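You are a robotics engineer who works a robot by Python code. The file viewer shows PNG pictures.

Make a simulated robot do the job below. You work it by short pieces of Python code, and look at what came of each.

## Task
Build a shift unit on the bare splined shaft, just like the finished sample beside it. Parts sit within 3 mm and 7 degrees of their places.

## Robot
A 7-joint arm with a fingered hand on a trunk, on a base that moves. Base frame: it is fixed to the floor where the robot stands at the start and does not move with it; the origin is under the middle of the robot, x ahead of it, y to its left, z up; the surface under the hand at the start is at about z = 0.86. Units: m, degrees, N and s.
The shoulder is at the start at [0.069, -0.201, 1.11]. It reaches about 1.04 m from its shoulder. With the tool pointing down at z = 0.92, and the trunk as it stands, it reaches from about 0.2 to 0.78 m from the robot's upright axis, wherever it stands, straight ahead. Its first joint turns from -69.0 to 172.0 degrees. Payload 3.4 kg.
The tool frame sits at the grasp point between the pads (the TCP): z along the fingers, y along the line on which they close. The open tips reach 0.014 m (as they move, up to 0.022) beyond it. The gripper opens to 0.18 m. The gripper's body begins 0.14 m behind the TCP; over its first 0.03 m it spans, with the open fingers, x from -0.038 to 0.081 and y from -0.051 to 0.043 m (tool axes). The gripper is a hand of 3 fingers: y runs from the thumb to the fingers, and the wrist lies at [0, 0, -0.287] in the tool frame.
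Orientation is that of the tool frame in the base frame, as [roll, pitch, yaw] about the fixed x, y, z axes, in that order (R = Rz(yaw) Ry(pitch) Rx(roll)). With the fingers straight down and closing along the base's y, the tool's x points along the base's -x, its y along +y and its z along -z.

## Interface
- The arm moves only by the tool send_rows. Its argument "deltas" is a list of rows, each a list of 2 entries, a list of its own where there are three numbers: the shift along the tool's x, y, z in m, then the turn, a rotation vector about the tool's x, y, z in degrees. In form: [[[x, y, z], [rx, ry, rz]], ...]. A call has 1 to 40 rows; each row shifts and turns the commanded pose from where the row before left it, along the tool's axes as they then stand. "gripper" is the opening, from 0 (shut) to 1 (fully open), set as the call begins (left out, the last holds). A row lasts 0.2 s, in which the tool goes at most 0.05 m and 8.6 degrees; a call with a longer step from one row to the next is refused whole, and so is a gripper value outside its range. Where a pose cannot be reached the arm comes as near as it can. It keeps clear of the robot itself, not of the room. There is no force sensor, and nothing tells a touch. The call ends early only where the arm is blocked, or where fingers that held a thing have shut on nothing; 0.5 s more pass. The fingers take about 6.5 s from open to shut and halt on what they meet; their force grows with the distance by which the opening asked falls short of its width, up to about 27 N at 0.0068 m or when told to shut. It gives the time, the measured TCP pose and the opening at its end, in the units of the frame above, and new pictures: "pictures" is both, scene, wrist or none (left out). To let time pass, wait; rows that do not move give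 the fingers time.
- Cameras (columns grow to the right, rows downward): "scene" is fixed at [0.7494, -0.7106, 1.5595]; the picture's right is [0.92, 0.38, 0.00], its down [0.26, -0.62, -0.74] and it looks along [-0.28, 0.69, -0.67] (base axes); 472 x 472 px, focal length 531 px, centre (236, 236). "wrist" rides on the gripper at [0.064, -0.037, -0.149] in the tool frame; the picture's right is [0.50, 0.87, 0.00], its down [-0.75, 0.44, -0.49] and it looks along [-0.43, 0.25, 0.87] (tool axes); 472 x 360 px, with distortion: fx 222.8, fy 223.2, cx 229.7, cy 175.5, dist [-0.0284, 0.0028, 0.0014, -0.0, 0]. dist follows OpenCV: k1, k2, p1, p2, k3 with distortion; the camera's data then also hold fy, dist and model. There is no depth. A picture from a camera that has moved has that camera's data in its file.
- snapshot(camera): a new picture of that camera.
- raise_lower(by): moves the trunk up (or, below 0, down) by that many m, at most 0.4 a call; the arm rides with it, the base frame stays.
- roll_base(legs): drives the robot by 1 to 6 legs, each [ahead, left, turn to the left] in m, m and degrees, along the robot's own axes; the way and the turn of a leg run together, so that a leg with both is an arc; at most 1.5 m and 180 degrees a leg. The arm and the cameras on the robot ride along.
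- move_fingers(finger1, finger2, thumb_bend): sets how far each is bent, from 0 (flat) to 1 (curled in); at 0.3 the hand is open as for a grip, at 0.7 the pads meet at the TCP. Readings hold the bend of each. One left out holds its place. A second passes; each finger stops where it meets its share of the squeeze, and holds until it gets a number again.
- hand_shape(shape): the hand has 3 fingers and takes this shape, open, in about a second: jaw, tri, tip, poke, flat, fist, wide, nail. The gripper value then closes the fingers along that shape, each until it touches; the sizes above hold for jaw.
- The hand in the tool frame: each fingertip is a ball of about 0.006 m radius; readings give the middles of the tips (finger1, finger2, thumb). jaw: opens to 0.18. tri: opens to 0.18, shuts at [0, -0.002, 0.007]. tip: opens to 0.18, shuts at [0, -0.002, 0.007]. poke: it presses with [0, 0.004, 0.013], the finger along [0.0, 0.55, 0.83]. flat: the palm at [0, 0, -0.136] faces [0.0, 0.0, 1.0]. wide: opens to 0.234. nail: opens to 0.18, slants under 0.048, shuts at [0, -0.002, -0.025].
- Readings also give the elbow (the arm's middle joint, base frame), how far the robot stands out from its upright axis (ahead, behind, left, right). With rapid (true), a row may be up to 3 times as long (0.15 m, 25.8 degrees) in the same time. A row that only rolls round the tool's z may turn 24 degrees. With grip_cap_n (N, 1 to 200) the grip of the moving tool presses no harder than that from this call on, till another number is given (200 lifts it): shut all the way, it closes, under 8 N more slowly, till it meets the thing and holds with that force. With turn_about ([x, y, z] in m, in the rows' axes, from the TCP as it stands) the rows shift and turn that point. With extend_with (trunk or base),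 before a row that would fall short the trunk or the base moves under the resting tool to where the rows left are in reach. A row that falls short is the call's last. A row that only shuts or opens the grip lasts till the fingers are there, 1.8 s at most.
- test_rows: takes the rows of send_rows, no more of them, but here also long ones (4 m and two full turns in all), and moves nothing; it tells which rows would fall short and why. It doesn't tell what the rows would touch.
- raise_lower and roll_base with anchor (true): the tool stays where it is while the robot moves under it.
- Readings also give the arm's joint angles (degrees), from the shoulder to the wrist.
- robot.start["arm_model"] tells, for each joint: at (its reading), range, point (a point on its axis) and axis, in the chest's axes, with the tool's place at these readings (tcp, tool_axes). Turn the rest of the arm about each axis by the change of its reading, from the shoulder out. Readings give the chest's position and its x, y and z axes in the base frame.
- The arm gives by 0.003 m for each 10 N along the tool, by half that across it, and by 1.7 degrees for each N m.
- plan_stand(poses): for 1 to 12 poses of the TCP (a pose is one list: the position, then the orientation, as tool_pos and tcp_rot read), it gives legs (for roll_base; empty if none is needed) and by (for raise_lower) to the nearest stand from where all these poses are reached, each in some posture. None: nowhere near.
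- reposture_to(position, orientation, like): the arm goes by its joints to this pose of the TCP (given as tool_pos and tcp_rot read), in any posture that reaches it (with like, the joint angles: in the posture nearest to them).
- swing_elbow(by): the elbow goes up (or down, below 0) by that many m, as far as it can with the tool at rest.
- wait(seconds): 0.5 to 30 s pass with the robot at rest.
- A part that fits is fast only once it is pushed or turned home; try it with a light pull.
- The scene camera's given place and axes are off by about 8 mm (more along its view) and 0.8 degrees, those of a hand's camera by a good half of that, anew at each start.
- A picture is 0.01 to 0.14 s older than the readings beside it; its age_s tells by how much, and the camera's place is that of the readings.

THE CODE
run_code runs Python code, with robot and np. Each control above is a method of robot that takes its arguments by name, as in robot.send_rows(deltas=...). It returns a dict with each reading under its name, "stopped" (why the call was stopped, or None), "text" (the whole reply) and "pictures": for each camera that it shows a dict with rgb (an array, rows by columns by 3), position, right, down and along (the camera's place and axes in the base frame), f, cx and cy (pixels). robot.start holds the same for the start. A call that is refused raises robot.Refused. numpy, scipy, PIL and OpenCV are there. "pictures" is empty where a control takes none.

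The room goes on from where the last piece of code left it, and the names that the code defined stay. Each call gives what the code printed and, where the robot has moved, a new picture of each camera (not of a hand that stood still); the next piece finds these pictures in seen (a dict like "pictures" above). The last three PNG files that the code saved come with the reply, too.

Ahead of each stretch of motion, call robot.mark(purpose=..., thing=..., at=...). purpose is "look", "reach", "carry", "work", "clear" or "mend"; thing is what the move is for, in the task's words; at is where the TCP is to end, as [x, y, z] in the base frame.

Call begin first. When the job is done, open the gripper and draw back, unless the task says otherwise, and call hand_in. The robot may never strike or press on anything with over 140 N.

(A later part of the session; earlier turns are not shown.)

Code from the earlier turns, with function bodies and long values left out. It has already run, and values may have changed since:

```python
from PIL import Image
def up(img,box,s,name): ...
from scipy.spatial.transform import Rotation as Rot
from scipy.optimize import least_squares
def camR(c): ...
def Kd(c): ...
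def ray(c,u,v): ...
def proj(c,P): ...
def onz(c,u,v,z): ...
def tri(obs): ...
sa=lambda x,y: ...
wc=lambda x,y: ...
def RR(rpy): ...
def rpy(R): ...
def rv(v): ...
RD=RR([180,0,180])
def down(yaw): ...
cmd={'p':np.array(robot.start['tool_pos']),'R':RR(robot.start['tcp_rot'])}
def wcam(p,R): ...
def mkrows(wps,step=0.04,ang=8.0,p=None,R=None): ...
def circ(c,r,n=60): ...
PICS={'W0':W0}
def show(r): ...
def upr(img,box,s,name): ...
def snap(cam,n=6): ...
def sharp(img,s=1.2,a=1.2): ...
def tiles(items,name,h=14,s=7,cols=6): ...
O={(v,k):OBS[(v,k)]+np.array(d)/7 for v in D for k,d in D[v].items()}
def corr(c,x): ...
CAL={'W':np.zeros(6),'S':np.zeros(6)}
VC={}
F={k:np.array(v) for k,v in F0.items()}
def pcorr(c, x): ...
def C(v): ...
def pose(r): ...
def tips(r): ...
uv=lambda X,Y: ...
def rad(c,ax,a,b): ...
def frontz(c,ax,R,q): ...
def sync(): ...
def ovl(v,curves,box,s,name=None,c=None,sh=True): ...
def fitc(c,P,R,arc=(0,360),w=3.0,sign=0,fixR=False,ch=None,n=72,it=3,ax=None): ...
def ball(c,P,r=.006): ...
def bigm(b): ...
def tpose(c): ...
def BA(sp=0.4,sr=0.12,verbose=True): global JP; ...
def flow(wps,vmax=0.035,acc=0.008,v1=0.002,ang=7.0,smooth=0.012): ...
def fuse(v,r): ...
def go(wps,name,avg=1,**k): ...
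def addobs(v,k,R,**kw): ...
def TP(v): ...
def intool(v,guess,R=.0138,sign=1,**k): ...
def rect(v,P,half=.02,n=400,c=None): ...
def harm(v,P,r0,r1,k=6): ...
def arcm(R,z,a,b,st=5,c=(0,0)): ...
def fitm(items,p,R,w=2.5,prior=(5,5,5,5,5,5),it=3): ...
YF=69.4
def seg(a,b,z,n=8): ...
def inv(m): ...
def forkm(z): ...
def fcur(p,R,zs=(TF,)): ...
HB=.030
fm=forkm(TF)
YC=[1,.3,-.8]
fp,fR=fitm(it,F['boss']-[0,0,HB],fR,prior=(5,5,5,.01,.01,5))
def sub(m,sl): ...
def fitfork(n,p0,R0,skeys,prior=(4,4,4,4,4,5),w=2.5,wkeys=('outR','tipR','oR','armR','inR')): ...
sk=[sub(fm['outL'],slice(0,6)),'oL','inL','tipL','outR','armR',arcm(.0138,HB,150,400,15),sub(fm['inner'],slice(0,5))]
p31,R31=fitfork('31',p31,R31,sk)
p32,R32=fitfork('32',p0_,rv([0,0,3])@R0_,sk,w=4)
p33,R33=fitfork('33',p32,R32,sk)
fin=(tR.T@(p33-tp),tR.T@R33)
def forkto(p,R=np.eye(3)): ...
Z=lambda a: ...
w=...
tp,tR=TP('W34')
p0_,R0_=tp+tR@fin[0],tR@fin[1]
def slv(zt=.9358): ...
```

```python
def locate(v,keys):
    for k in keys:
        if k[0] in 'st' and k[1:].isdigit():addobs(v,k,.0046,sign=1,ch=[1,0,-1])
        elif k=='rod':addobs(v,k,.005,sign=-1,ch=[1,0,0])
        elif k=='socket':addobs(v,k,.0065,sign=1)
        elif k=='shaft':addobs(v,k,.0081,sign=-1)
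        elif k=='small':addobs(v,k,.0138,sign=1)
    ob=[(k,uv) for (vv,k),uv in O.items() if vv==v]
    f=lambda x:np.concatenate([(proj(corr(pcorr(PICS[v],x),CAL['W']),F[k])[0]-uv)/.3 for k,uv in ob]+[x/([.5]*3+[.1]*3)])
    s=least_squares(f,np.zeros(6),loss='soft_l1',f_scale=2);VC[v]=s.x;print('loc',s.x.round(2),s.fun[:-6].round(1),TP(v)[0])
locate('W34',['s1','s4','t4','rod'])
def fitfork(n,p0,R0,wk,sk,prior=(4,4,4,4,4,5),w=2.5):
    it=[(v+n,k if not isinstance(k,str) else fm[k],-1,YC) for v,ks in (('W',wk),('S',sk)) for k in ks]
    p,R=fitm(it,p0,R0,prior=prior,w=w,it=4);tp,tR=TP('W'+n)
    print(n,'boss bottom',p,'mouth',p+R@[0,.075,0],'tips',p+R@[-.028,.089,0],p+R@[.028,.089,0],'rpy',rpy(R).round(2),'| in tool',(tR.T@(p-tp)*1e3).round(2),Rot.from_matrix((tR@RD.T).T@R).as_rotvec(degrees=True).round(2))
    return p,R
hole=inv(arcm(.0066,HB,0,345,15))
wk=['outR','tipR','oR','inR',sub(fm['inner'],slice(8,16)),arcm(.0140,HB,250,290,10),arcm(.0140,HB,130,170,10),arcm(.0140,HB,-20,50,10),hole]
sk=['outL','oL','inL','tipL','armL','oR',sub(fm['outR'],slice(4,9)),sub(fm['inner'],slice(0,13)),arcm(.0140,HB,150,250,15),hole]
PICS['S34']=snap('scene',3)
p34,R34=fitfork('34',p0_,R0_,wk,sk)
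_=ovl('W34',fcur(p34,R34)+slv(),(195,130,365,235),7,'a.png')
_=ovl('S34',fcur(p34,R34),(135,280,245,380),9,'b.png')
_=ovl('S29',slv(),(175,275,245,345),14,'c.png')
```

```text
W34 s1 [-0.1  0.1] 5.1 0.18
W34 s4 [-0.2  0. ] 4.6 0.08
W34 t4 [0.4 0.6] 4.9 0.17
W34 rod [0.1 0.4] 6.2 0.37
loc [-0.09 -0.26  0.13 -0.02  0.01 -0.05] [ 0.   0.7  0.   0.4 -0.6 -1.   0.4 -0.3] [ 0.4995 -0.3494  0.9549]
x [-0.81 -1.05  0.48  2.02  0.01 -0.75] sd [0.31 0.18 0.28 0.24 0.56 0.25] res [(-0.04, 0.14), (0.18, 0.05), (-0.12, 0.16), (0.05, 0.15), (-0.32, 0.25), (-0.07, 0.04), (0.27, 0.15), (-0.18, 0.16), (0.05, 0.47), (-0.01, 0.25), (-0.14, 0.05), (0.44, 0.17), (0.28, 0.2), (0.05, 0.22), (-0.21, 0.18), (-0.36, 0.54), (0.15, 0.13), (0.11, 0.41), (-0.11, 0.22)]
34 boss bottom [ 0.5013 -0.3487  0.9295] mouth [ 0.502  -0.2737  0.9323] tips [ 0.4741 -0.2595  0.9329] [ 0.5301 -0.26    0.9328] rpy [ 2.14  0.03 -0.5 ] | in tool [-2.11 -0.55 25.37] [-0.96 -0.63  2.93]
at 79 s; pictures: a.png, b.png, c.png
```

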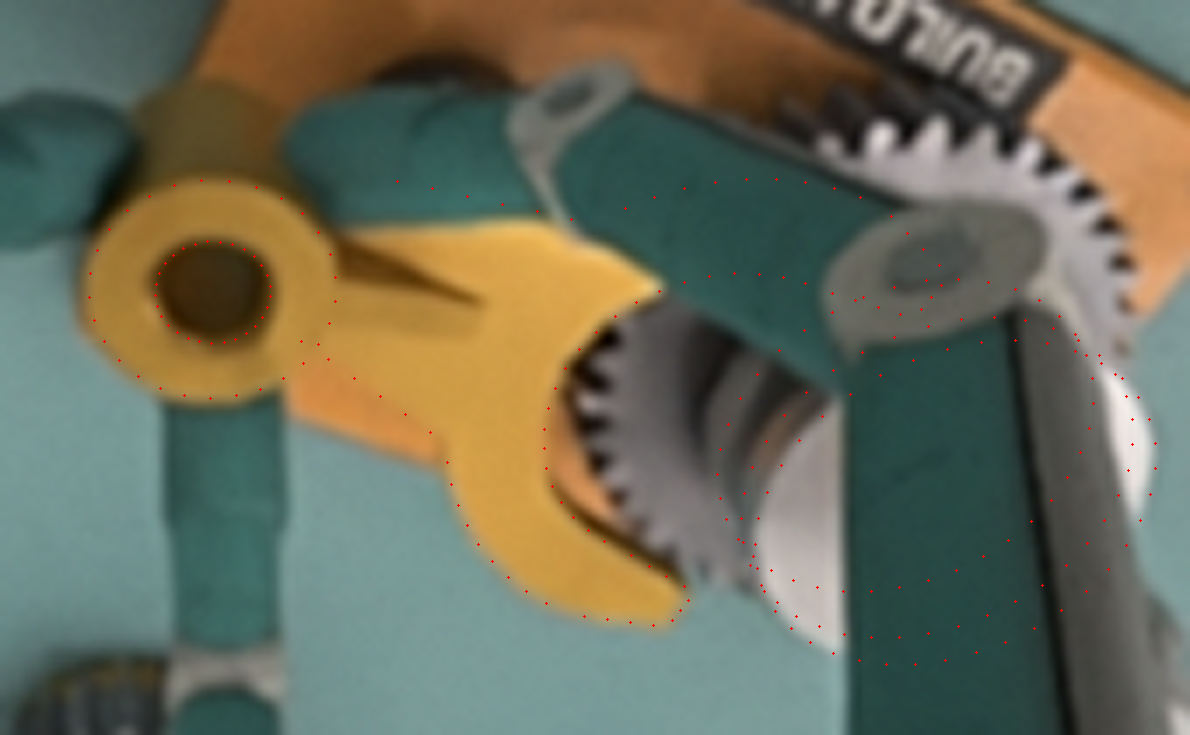

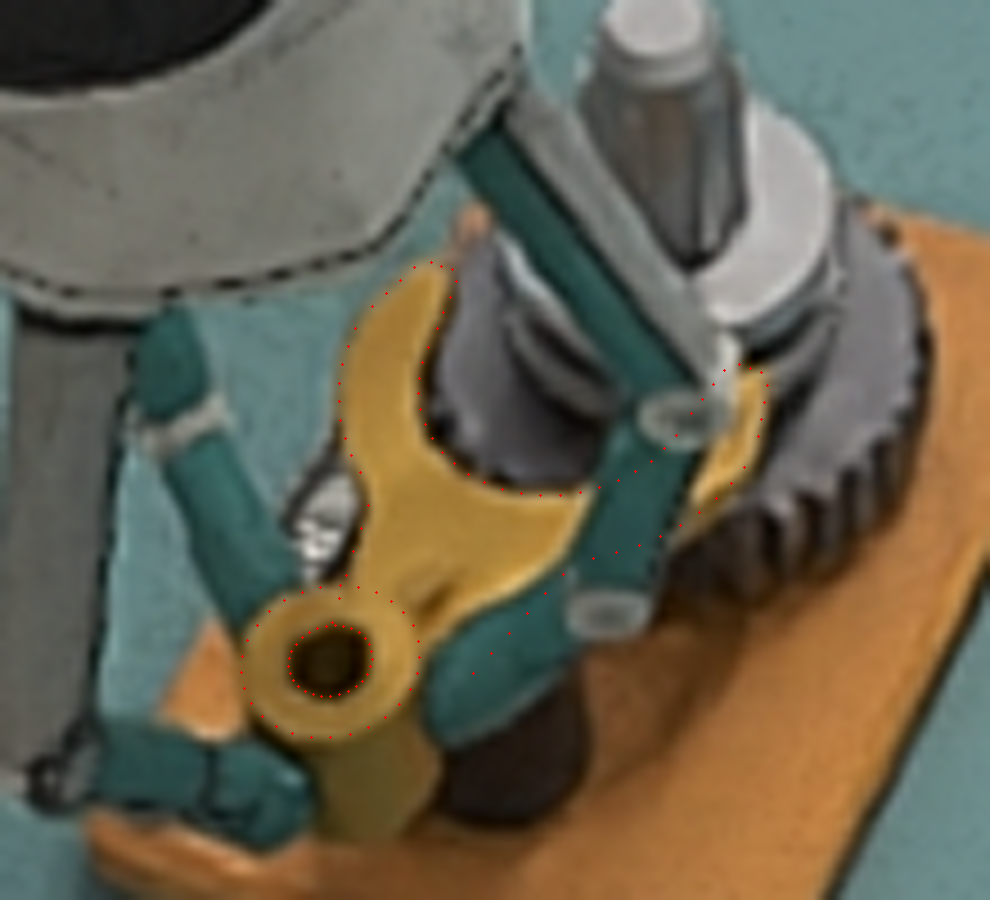

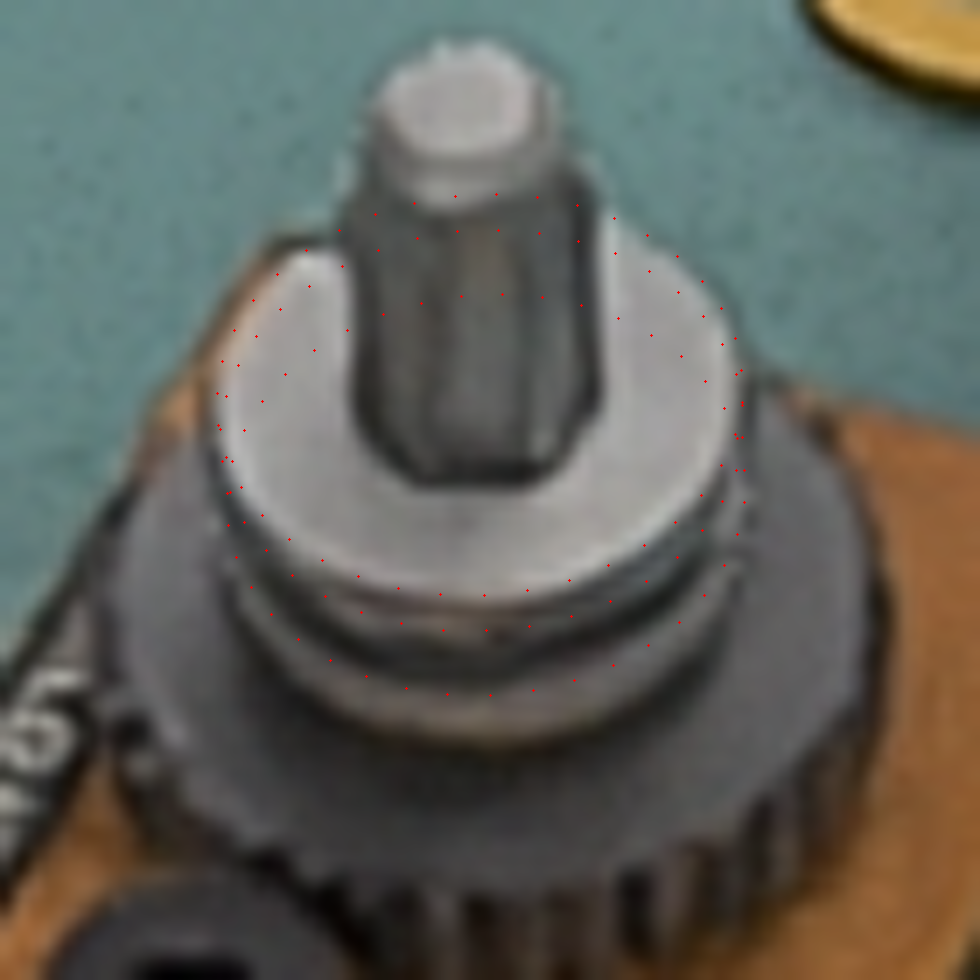

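```python
def movepart(pn,Rn,pt,Rt,v):
    """command so that the held part goes from (pn,Rn) to (pt,Rt); v is the view that measured it"""
    tp,tR=TP(v);dR=Rt@Rn.T;new=np.array(pt)+dR@(tp-pn)
    return cmd['p']+new-tp,dR@cmd['R']
q,Q=movepart(p34,R34,(.5019,-.3415,.9217),rv([-.4,0,0]),'W34');print(q-cmd['p'])
r=go(flow([(q,Q)],vmax=0.004,acc=0.002,v1=.001,ang=1),'35',avg=4)
PICS['S35']=snap('scene',3)
locate('W35',['s1','s4','t4','rod'])
def carry(p,R,v0,v1):
    a,A=TP(v0);b,B=TP(v1);return b+B@A.T@(p-a),B@A.T@R
p0_,R0_=carry(p34,R34,'W34','W35')
p35,R35=fitfork('35',p0_,R0_,wk,sk)
_=ovl('W35',fcur(p35,R35)+slv(),(195,130,365,235),7,'a.png')
_=ovl('S35',fcur(p35,R35),(135,280,245,380),9,'b.png')
```

```text
[ 0.0006  0.0083 -0.0078]
{'stopped': None, 'time_s': 80.4, 'tool_pos': [0.5011, -0.3417, 0.9464], 'tcp_rot': [179.4, -0.7, 176.5], 'opening': 0.0234, 'bend': [0.67, 0.65, 0.64], 'fingertips': [[0.013, 0.0074, 0.007], [-0.0148, 0.0088, 0.0063], [0.0003, -0.0163, 0.0064]], 'joint angles': [113.4, 69.7, -88.6, 101.1, -81.9, 103.6, 125.9], 'elbow': [0.2277, -0.5527, 1.1522], 'chest position': [0.0524, -0.007, 1.1133]}
err mm [0.8771 2.424  0.4919] deg [ 0.1606  0.0956 -0.3759]
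fused [ 0.5017 -0.3412  0.9462] err [1.5 2.9 0.2]
W35 s1 [0.3 0.2] 5.0 0.13
W35 s4 [ 0.4 -0.5] 4.5 0.08
W35 t4 [0.5 0.8] 5.0 0.16
W35 rod [-0.4 -0.6] 6.3 0.87
loc [-0.49 -0.31  0.57 -0.01  0.02 -0.02] [-0.2  0.5  0.5  0.4 -0.9 -1.1  0.6 -0.1] [ 0.5012 -0.3416  0.9467]
x [-0.36 -0.13  0.37 -0.    0.24 -0.21] sd [0.3  0.17 0.28 0.23 0.53 0.25] res [(-0.05, 0.18), (0.1, 0.08), (-0.05, 0.09), (0.18, 0.09), (-0.32, 0.41), (-0.24, 0.53), (0.19, 0.12), (-0.26, 0.14), (-0.11, 0.41), (-0.18, 0.33), (-0.23, 0.08), (0.08, 0.18), (0.16, 0.05), (-0.28, 0.57), (-0.12, 0.14), (-0.41, 0.27), (0.06, 0.25), (0.23, 0.23), (0.02, 0.17)]
35 boss bottom [ 0.5027 -0.3421  0.9217] mouth [ 0.5036 -0.2671  0.9211] tips [ 0.4758 -0.2528  0.9212] [ 0.5318 -0.2535  0.9209] rpy [-0.43  0.27 -0.74] | in tool [-1.75 -0.7  25.  ] [-0.97 -0.39  2.72]
at 80 s; pictures: scene, wrist, a.png, b.png
```

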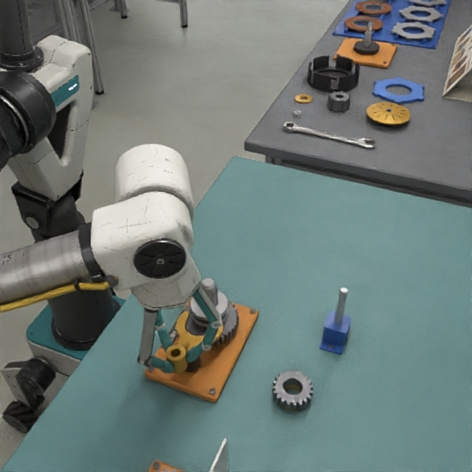

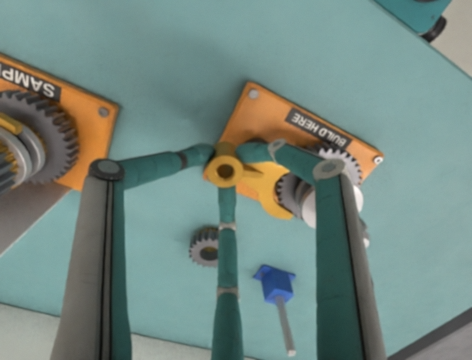

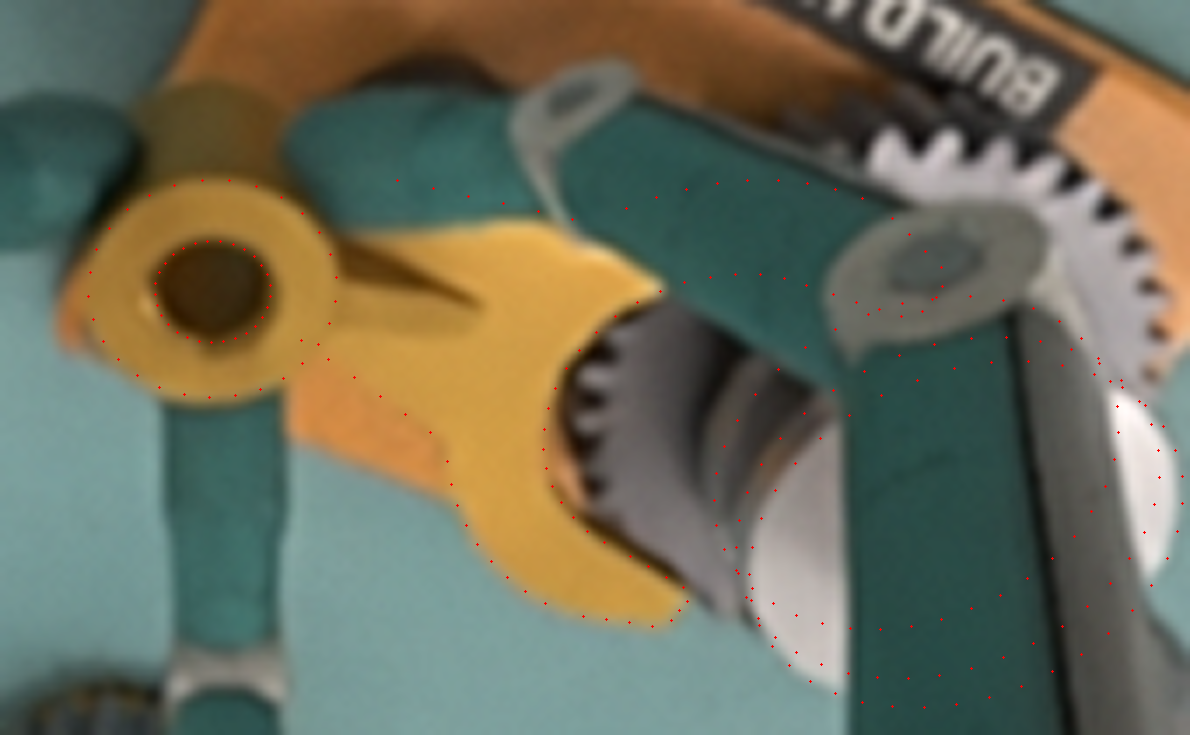

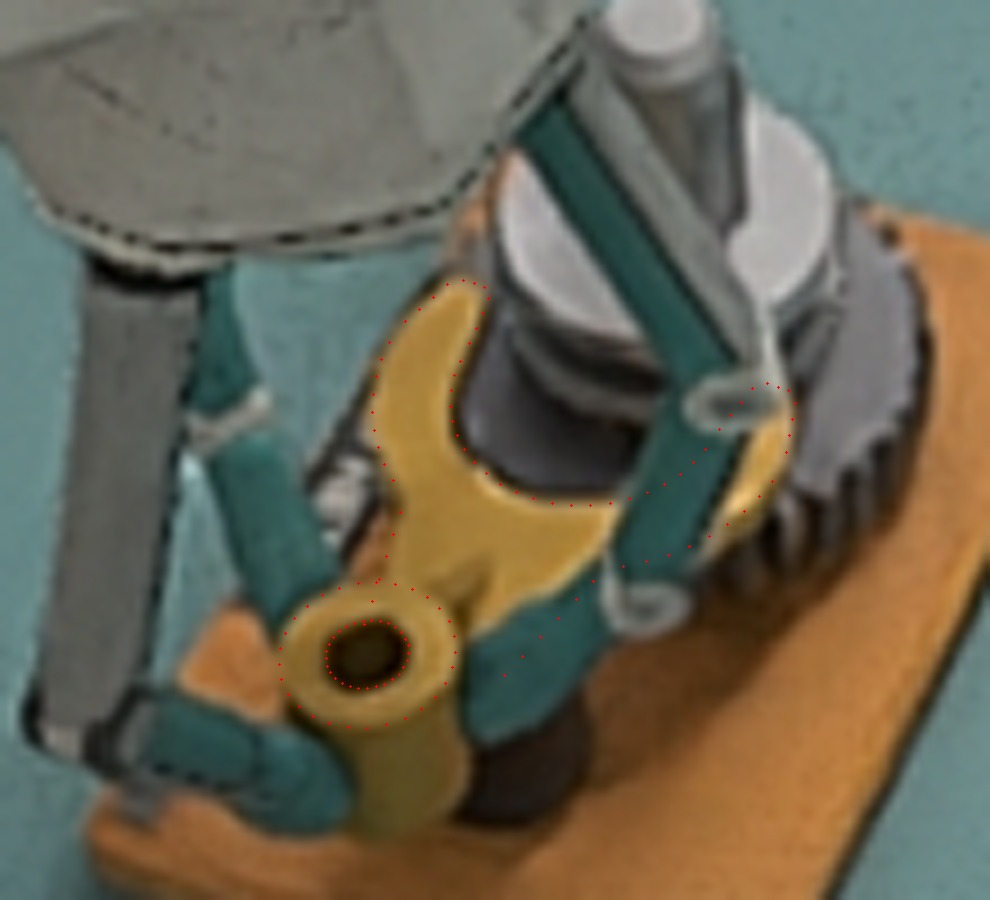

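```python
robot.mark(purpose='work',thing='shift fork',at=[0.500,-0.305,0.946])
q,Q=movepart(p35,R35,(.5019,-.3225,.9214),rv([-.4,0,0]),'W35');print(q-cmd['p'])
r=go(flow([(q-[0,.014,0],Q),(q,Q)],vmax=0.003,acc=0.0015,v1=.001,ang=1,smooth=.002),'36',avg=4)
PICS['S36']=snap('scene',3)
locate('W36',['s1','s4','t4'])
p0_,R0_=carry(p35,R35,'W35','W36')
_=ovl('W36',fcur(p0_,R0_),(195,130,365,235),7,'a.png')
_=ovl('S36',fcur(p0_,R0_),(135,280,245,380),9,'b.png')
print(p0_,rpy(R0_))
```

```text
[-0.0009  0.0196 -0.0003]
{'stopped': None, 'time_s': 82.5, 'tool_pos': [0.4989, -0.3235, 0.9465], 'tcp_rot': [179.4, -0.3, 177.5], 'opening': 0.0234, 'bend': [0.67, 0.65, 0.64], 'fingertips': [[0.013, 0.0074, 0.007], [-0.0151, 0.0077, 0.0059], [0.0003, -0.0163, 0.0064]], 'joint angles': [113.0, 68.5, -88.1, 102.7, -81.5, 102.9, 127.9], 'elbow': [0.2347, -0.5465, 1.1538], 'chest position': [0.0523, -0.007, 1.1133]}
err mm [-0.4472  1.0407  0.9041] deg [ 0.1134 -0.0364 -0.1184]
fused [ 0.4994 -0.3227  0.946 ] err [0.  1.8 0.4]
W36 s1 [-0.1  0.7] 4.9 0.13
W36 s4 [-0.4  0.7] 4.5 0.12
W36 t4 [0.2 1. ] 4.9 0.23
loc [ 0.05 -0.73  0.03 -0.03 -0.   -0.08] [-0.2  0.1 -0.2  0.3 -0.3 -0.6] [ 0.4994 -0.3235  0.946 ]
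[ 0.501 -0.324  0.921] [-0.3535 -0.1176  0.1371]
at 82 s; pictures: scene, wrist, a.png, b.png
```

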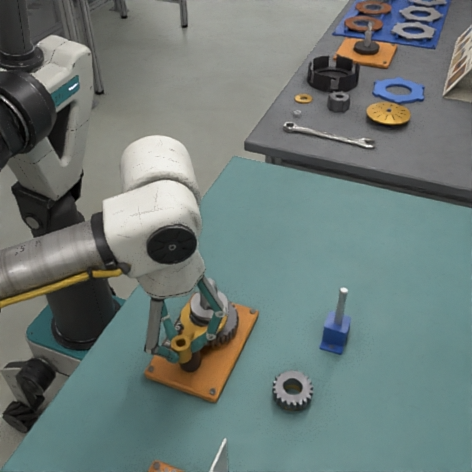

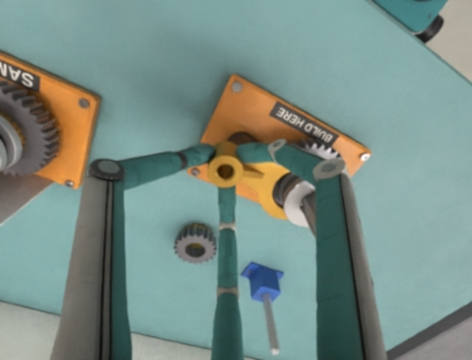

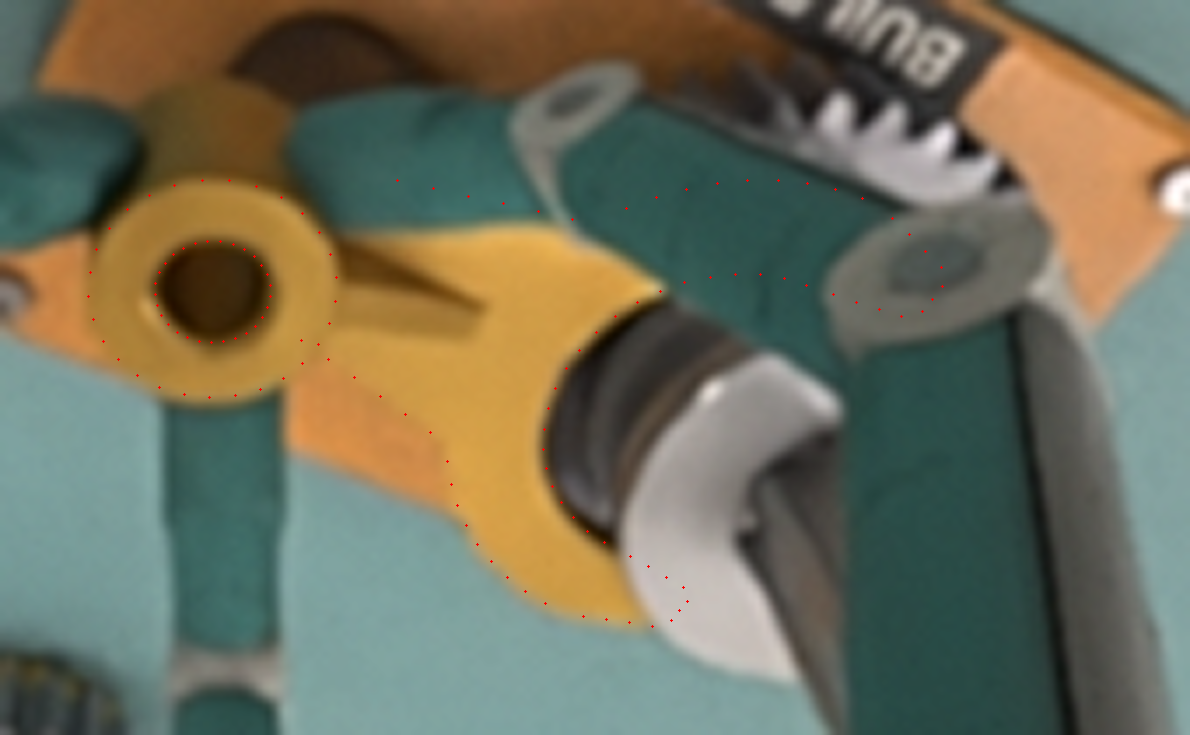

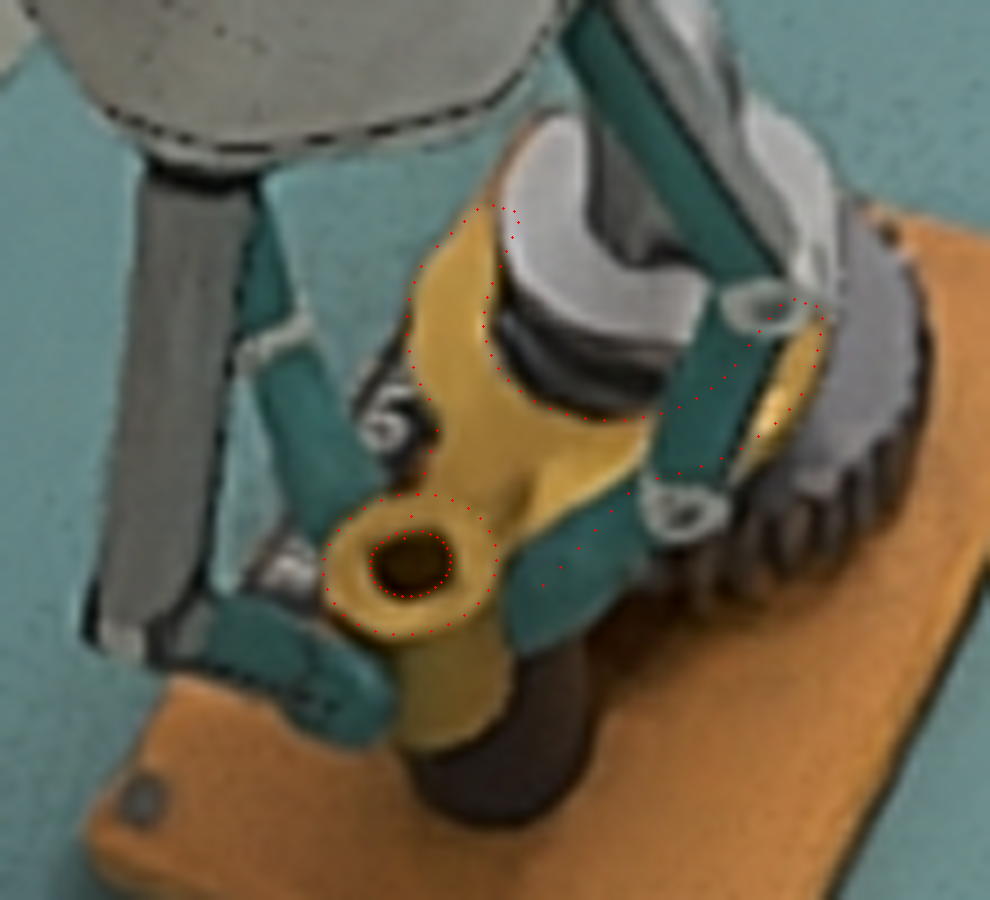

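```python
it=[]
for v in ('W2','W16','W17','W18','W25','W26','W28','S0'):
    d=F['socket']-C(v)['position'];a=np.degrees(np.arctan2(d[1],d[0]))
    it.append((v,arcm(.015,0,a-80,a+80,8),1,[1,0,-1]));it.append((v,arcm(.0064,0,0,345,15),1,None))
SK,_=fitm(it,F['socket'],np.eye(3),prior=(3,3,3,.01,.01,.01));print('socket',SK)
wk=[sub(fm['outR'],slice(3,9)),sub(fm['inner'],slice(8,19)),arcm(.0140,HB,250,290,10),arcm(.0140,HB,130,170,10),arcm(.0140,HB,0,50,10),hole]
sk=['outL','armL',sub(fm['outR'],slice(4,9)),sub(fm['inner'],slice(0,13)),arcm(.0140,HB,150,250,15),hole]
p36,R36=fitfork('36',p0_,R0_,wk,sk,prior=(1,1,1,.5,.5,1))
q,Q=movepart(p36,R36,(SK[0],SK[1],.9212),rv([-.2,0,0.1]),'W36');print(q-cmd['p'])
r=go(flow([(q,Q)],vmax=0.003,acc=0.0015,v1=.0007,ang=1,smooth=.002),'37',avg=4)
PICS['S37']=snap('scene',3)
locate('W37',['s1','s2','s4','t4','small'])
p0_,R0_=carry(p36,R36,'W36','W37')
wk=[arcm(.0140,HB,250,290,10),arcm(.0140,HB,130,170,10),arcm(.0140,HB,10,50,10),hole,sub(fm['outR'],slice(3,6))]
sk=['outL','armL',arcm(.0140,HB,150,250,15),hole]
p37,R37=fitfork('37',p0_,R0_,wk,sk,prior=(1,1,1,.5,.5,.7))
_=ovl('W37',fcur(p37,R37)+[circ(SK,.015,30)],(175,120,345,235),7,'a.png')
_=ovl('S37',fcur(p37,R37),(145,275,255,380),9,'b.png')
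```

```text
x [ 0.05 -0.05  1.38 -0.   -0.    0.  ] sd [0.09 0.07 0.22 0.01 0.01 0.01] res [(-0.35, 0.15), (-0.31, 0.59), (-0.46, 0.19), (0.13, 0.4), (-0.53, 0.21), (0.04, 0.53), (-0.69, 0.24), (0.46, 1.05), (-0.25, 0.26), (0.08, 0.42), (-0.36, 0.15), (0.08, 0.47), (0.08, 0.14), (-0.3, 0.87), (-0.14, 0.15), (0.12, 0.35)]
socket [ 0.502  -0.3054  0.9207]
x [ 0.19  0.31 -0.47  0.09  0.13 -0.37] sd [0.28 0.17 0.28 0.25 0.47 0.25] res [(-0.01, 0.09), (0.02, 0.13), (0.17, 0.31), (0.18, 0.06), (-0.32, 0.12), (-0.15, 0.29), (-0.31, 0.3), (-0.41, 0.45), (-0.31, 0.44), (-0.07, 0.16), (0.0, 0.16), (0.08, 0.15)]
36 boss bottom [ 0.5012 -0.3236  0.9206] mouth [ 0.5015 -0.2486  0.9202] tips [ 0.4736 -0.2345  0.9202] [ 0.5296 -0.2348  0.9201] rpy [-0.26  0.01 -0.23] | in tool [-1.94 -0.39 25.47] [-0.88 -0.27  2.35]
[0.0008 0.0182 0.0006]
{'stopped': None, 'time_s': 84.5, 'tool_pos': [0.5001, -0.3046, 0.9464], 'tcp_rot': [179.4, -0.2, 178.1], 'opening': 0.0234, 'bend': [0.67, 0.65, 0.64], 'fingertips': [[0.013, 0.0074, 0.007], [-0.0151, 0.0077, 0.0059], [0.0003, -0.0163, 0.0064]], 'joint angles': [115.1, 66.6, -90.4, 103.5, -80.3, 101.9, 129.9], 'elbow': [0.2455, -0.542, 1.1583], 'chest position': [0.0529, -0.0057, 1.1123]}
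err mm [-0.0858  1.7623  0.1621] deg [ 0.048  -0.1251  0.1498]
fused [ 0.5001 -0.3045  0.9466] err [-0.1  1.8  0.3]
W37 s1 [-0.1  0.5] 4.8 0.12
W37 s2 [ 2.6 -6.9] 10.2 0.51
W37 s4 [-0.4  0.9] 4.7 0.12
W37 t4 [0.6 0.8] 5.0 0.21
W37 small [0.8 1.2] 13.8 0.1
loc [ 0.07 -0.37 -0.19 -0.07  0.02 -0.1 ] [-0.6  0.3 23.6  3.1 -0.8 -0.  -0.7 -1.6 -0.4 -1.2] [ 0.5001 -0.3049  0.9464]
x [ 0.04 -0.2   0.13 -0.23 -0.07  0.33] sd [0.28 0.35 0.31 0.58 0.47 0.34] res [(0.15, 0.39), (0.11, 0.1), (-0.28, 0.07), (-0.45, 0.28), (-0.25, 0.12), (-0.33, 0.34), (0.12, 0.24), (-0.1, 0.14), (-0.06, 0.19)]
37 boss bottom [ 0.502  -0.3053  0.921 ] mouth [ 0.5011 -0.2303  0.9203] tips [ 0.4729 -0.2167  0.9201] [ 0.5289 -0.216   0.9202] rpy [-0.58 -0.08  0.68] | in tool [-1.99 -0.58 25.34] [-1.12 -0.34  2.68]
at 85 s; pictures: scene, wrist, a.png, b.png
```

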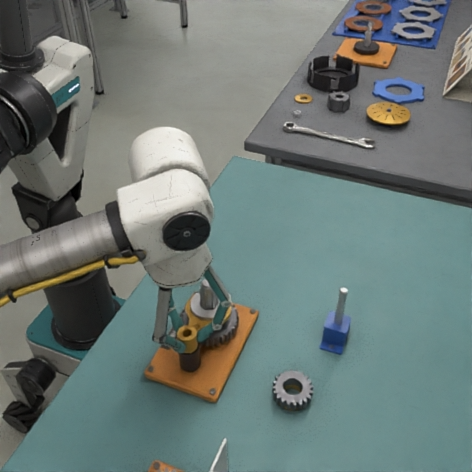

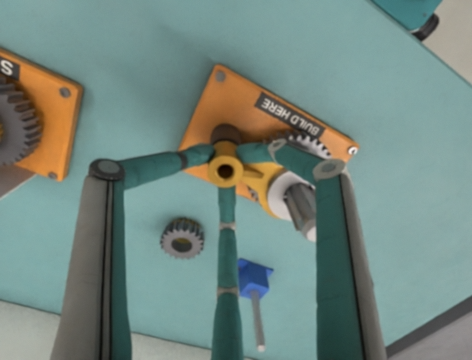

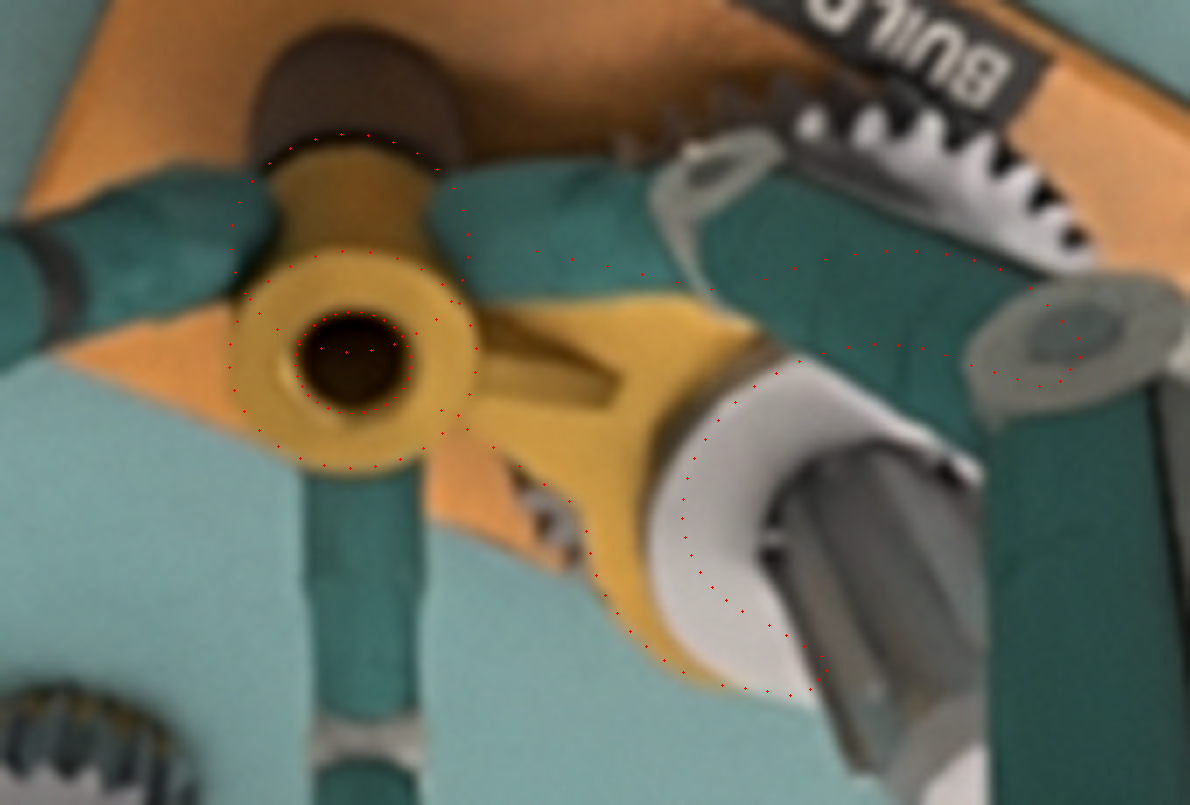

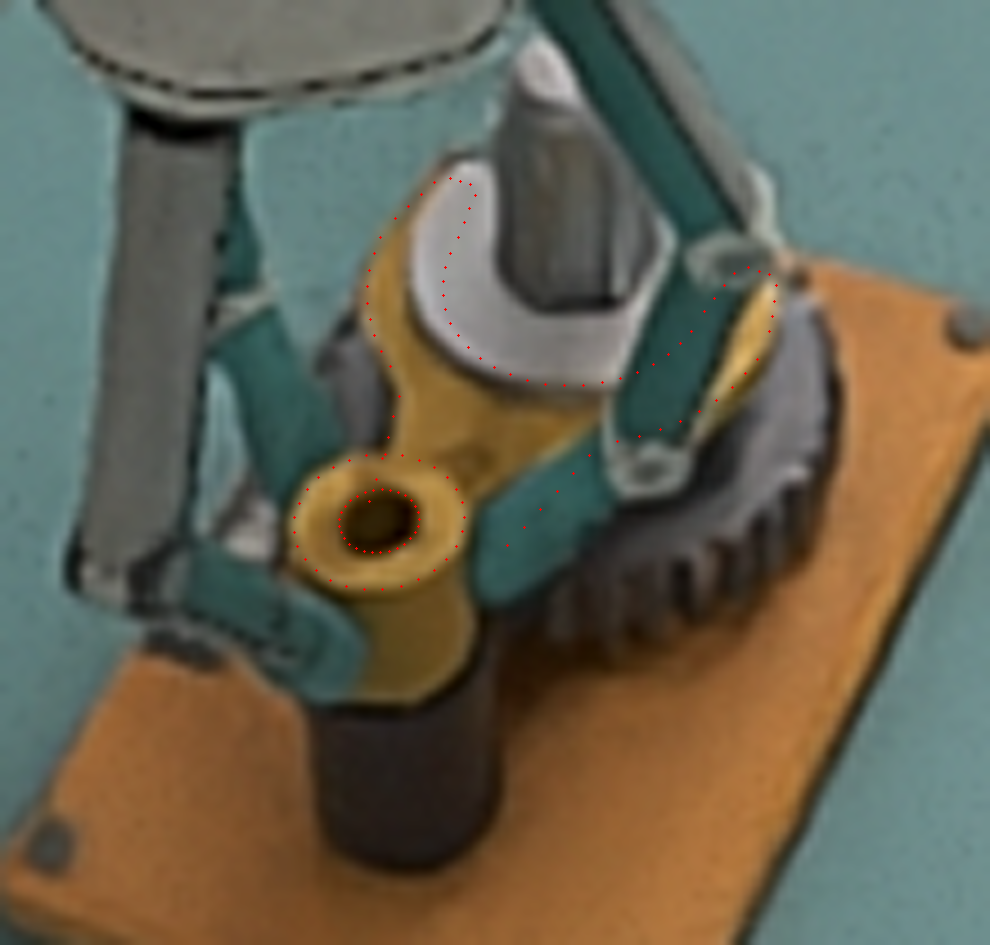

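```python
del O[('W37','s2')]
r=go([(cmd['p']+[0,0,-.0007],cmd['R'])],'38')
robot.mark(purpose='clear',thing='shift fork',at=[0.51,-0.305,1.0])
r=go([],'39',hold=1,gripper=0.25,avg=4)
PICS['S39']=snap('scene',3)
locate('W39',['s1','s4','t4','small'])
p39,R39=fitfork('39',p37,R37,wk,sk,prior=(1,1,1,.5,.5,.7))
_=ovl('W39',fcur(p39,R39)+[circ(SK,.015,30)],(175,120,345,235),7,'a.png')
_=ovl('S39',fcur(p39,R39),(145,275,255,380),9,'b.png')
# rail geometry
for v in ('W29','W30','W32'): print(v,proj(C(v),[F['rod'],F['rod']-[0,0,.07]]))
def rodc(top,L=.11,r=.006): return [circ(np.array(top)-[0,0,z],r,16) for z in np.arange(0,L+1e-6,.01)]
Image.fromarray(np.hstack([ovl('W1',rodc(F['rod']),(405,130,472,220),8),ovl('S0',rodc(F['rod']),(305,275,372,365),8)])).save('c.png')
```

```text
{'stopped': None, 'time_s': 85.1, 'tool_pos': [0.4999, -0.3042, 0.9464], 'tcp_rot': [179.4, -0.2, 178.0], 'opening': 0.0234, 'bend': [0.67, 0.65, 0.64], 'fingertips': [[0.013, 0.0074, 0.007], [-0.0151, 0.0077, 0.0059], [0.0003, -0.0163, 0.0064]], 'joint angles': [115.0, 66.6, -90.4, 103.6, -80.4, 101.8, 130.0], 'elbow': [0.2445, -0.5371, 1.1518], 'chest position': [0.0529, -0.0057, 1.1123]}
err mm [-0.2858  2.1623  0.8621] deg [ 0.0479 -0.1251  0.0498]
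fused [ 0.5002 -0.3045  0.9458] err [-0.   1.8  0.2]
{'stopped': None, 'time_s': 86.2, 'tool_pos': [0.5003, -0.3043, 0.9451], 'tcp_rot': [179.3, -0.3, 178.0], 'opening': 0.0459, 'bend': [0.6, 0.6, 0.6], 'fingertips': [[0.0254, 0.0146, 0.0075], [-0.0243, 0.0146, 0.0073], [0.0004, -0.0288, 0.0069]], 'joint angles': [114.9, 66.5, -90.4, 103.5, -80.3, 101.7, 130.0], 'elbow': [0.2493, -0.5431, 1.1547], 'chest position': [0.0528, -0.0056, 1.1123]}
err mm [ 0.1142  2.0623 -0.4379] deg [ 0.1513 -0.0287  0.0492]
fused [ 0.5005 -0.3043  0.9451] err [ 0.3  2.1 -0.4]
W39 s1 [ 0.1 -0.6] 4.8 0.09
W39 s4 [-0.5 -1.1] 4.2 0.1
W39 t4 [ 0.5 -0.3] 4.9 0.22
W39 small [ 0.1 -0.3] 13.8 0.08
loc [-0.02  0.4   0.22  0.04  0.03 -0.11] [ 0.1  0.1  0.1  1.1 -0.2 -0.6  0.5 -0.3] [ 0.5004 -0.3039  0.9453]
x [ 0.08  0.29 -1.24 -0.17 -0.03 -0.15] sd [0.27 0.32 0.33 0.52 0.45 0.35] res [(0.43, 0.29), (0.34, 0.19), (-0.36, 0.26), (-0.57, 0.54), (-0.34, 0.12), (-0.25, 0.32), (0.08, 0.15), (-0.23, 0.28), (0.06, 0.16)]
39 boss bottom [ 0.5021 -0.305   0.9198] mouth [ 0.5014 -0.23    0.9188] tips [ 0.4733 -0.2163  0.9186] [ 0.5293 -0.2158  0.9187] rpy [-0.75 -0.11  0.53] | in tool [-1.83 -1.39 25.5 ] [-1.47 -0.47  2.59]
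W29 [[-37.5419  50.2314]
 [ 70.2558  49.1148]]
W30 [[-158.4372   55.5879]
 [  33.4323   51.3717]]
W32 [[-54.5285  72.2533]
 [ 62.7487  61.6097]]
at 86 s; pictures: scene, wrist, a.png, b.png, c.png
```

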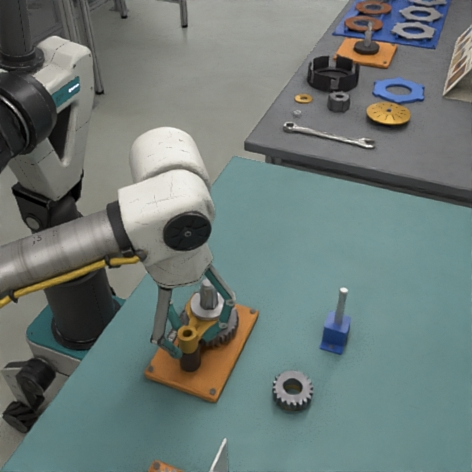

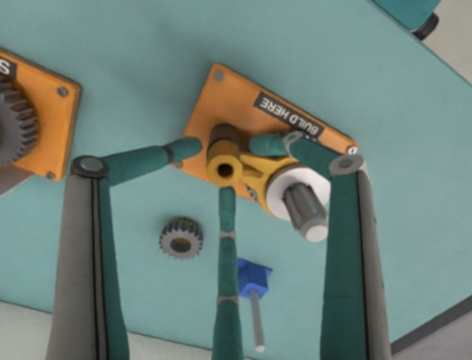

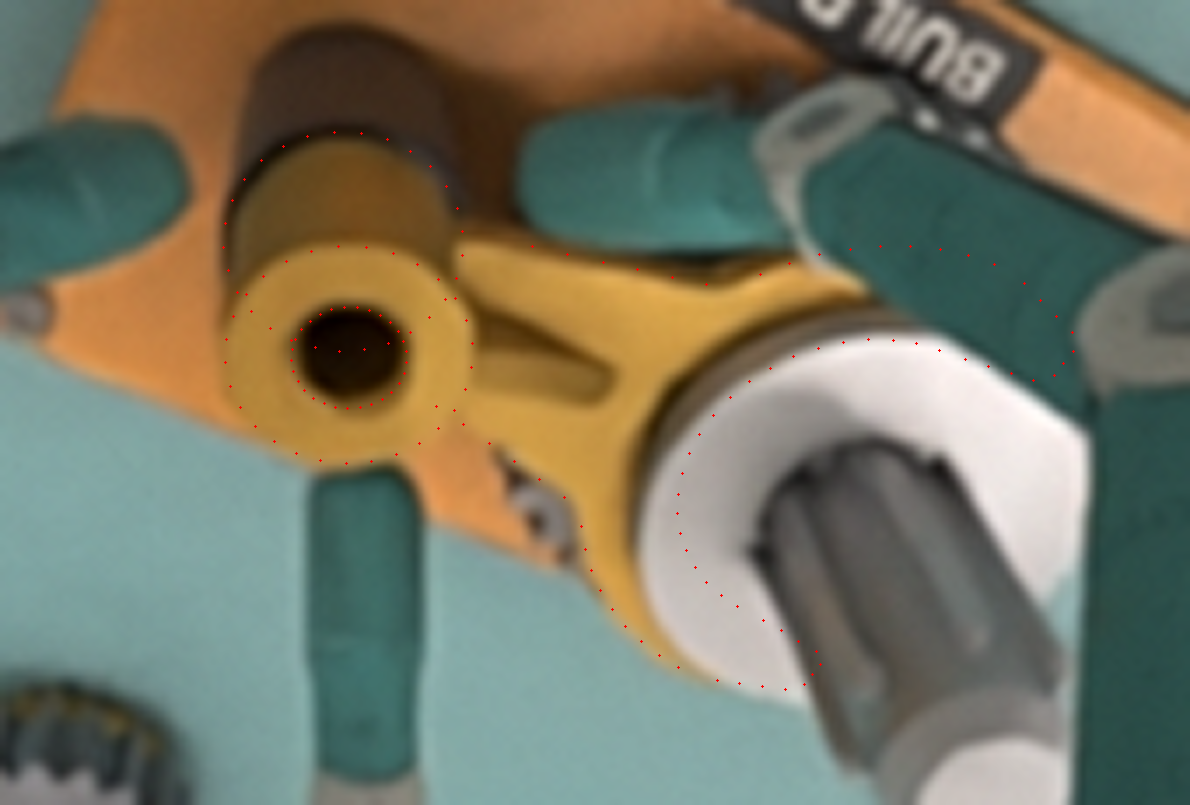

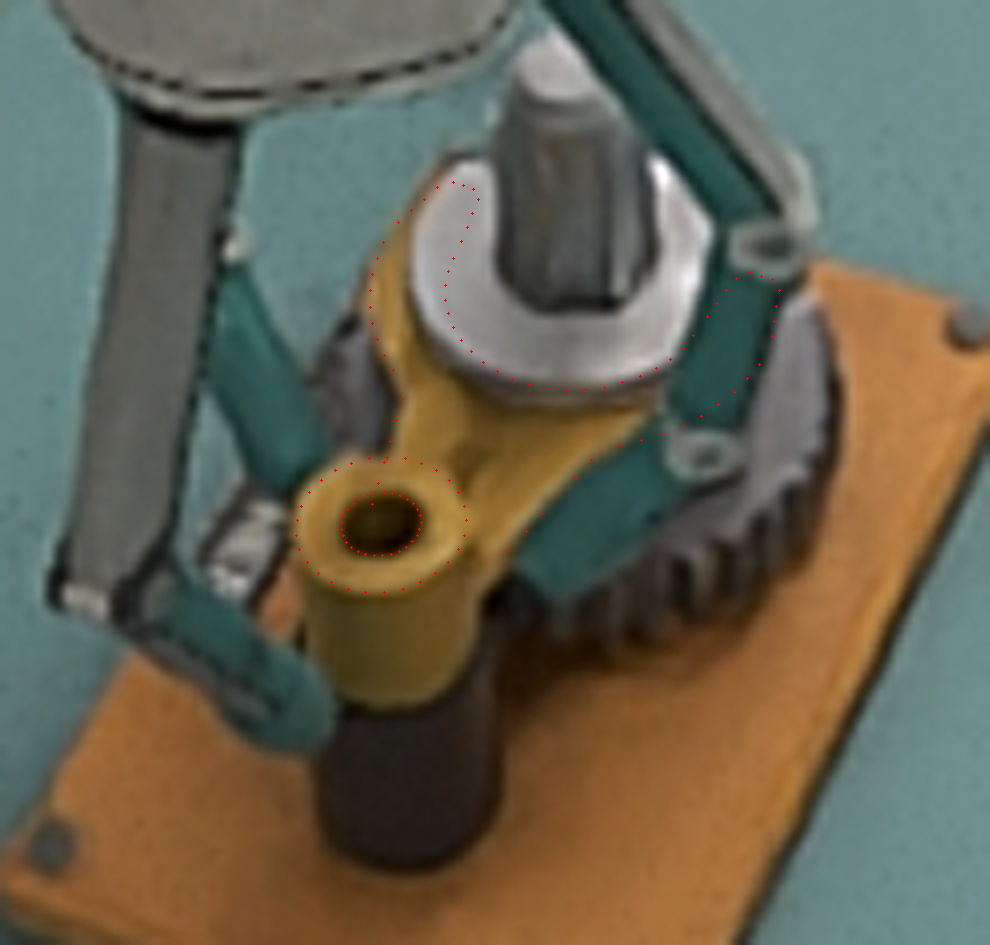

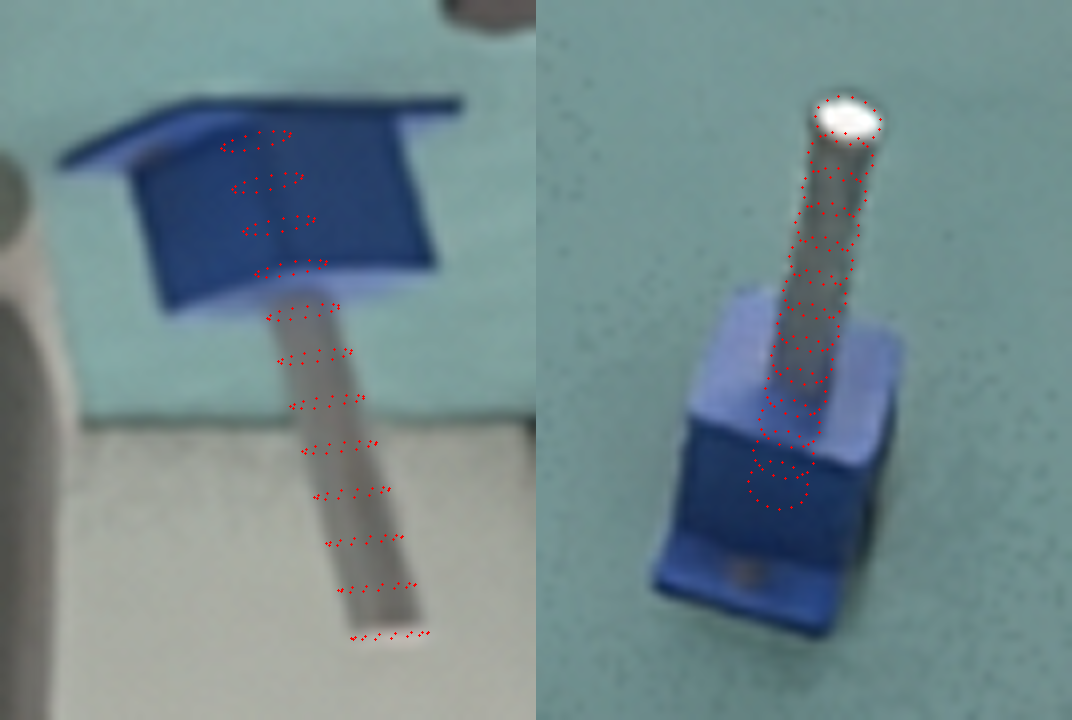

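```python
b=F['rod']
robot.mark(purpose='reach',thing='shift rail',at=[b[0],b[1],0.956])
w=flow([((0.5005,-0.306,0.99),down(-1)),((0.56,-0.27,1.015),down(0)),((0.675,-0.173,1.015),down(0)),((b[0],b[1]-.0015,0.992),down(0))],vmax=0.03,acc=0.008,smooth=0.008)
print(np.array([x[0] for x in w[:6]]))
r=go(w,'40',avg=4)
PICS['S40']=snap('scene',3)
P,R2,e=fitc(C('W40'),b,.005,sign=-1,ch=[1,0,0]);print(P,R2,e,P-TP('W40')[0])
_=ovl('W40',rodc(P,.07),(170,90,290,200),8,'a.png')
_=ovl('S40',[circ([SK[0],SK[1],.9505],.014,30),circ(SK,.015,30)],(160,275,250,380),9,'b.png')
```

```text
[[ 0.5002 -0.3063  0.9506]
 [ 0.5003 -0.3062  0.9631]
 [ 0.5011 -0.3057  0.9822]
 [ 0.5164 -0.2964  0.9967]
 [ 0.5385 -0.283   1.0059]
 [ 0.5604 -0.2691  1.014 ]]
{'stopped': None, 'time_s': 89.6, 'tool_pos': [0.6919, -0.1615, 0.9919], 'tcp_rot': [-180.0, 0.1, -180.0], 'opening': 0.0461, 'bend': [0.6, 0.6, 0.6], 'fingertips': [[0.0254, 0.0146, 0.0075], [-0.0248, 0.0145, 0.0071], [0.0004, -0.0288, 0.0069]], 'joint angles': [114.1, 29.8, -89.8, 60.2, -82.9, 102.7, 121.2], 'elbow': [0.4054, -0.3652, 1.2008], 'chest position': [0.0535, -0.0044, 1.1144]}
err mm [ 0.2471 -0.514  -0.1   ] deg [-0.  -0.1  0. ]
fused [ 0.692  -0.1602  0.9923] err [0.4 0.8 0.3]
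[ 0.6938 -0.1595  0.9713] 0.004825915101181449 0.21578387835289034 [ 0.0018  0.0006 -0.021 ]
at 90 s; pictures: scene, wrist, a.png, b.png
```

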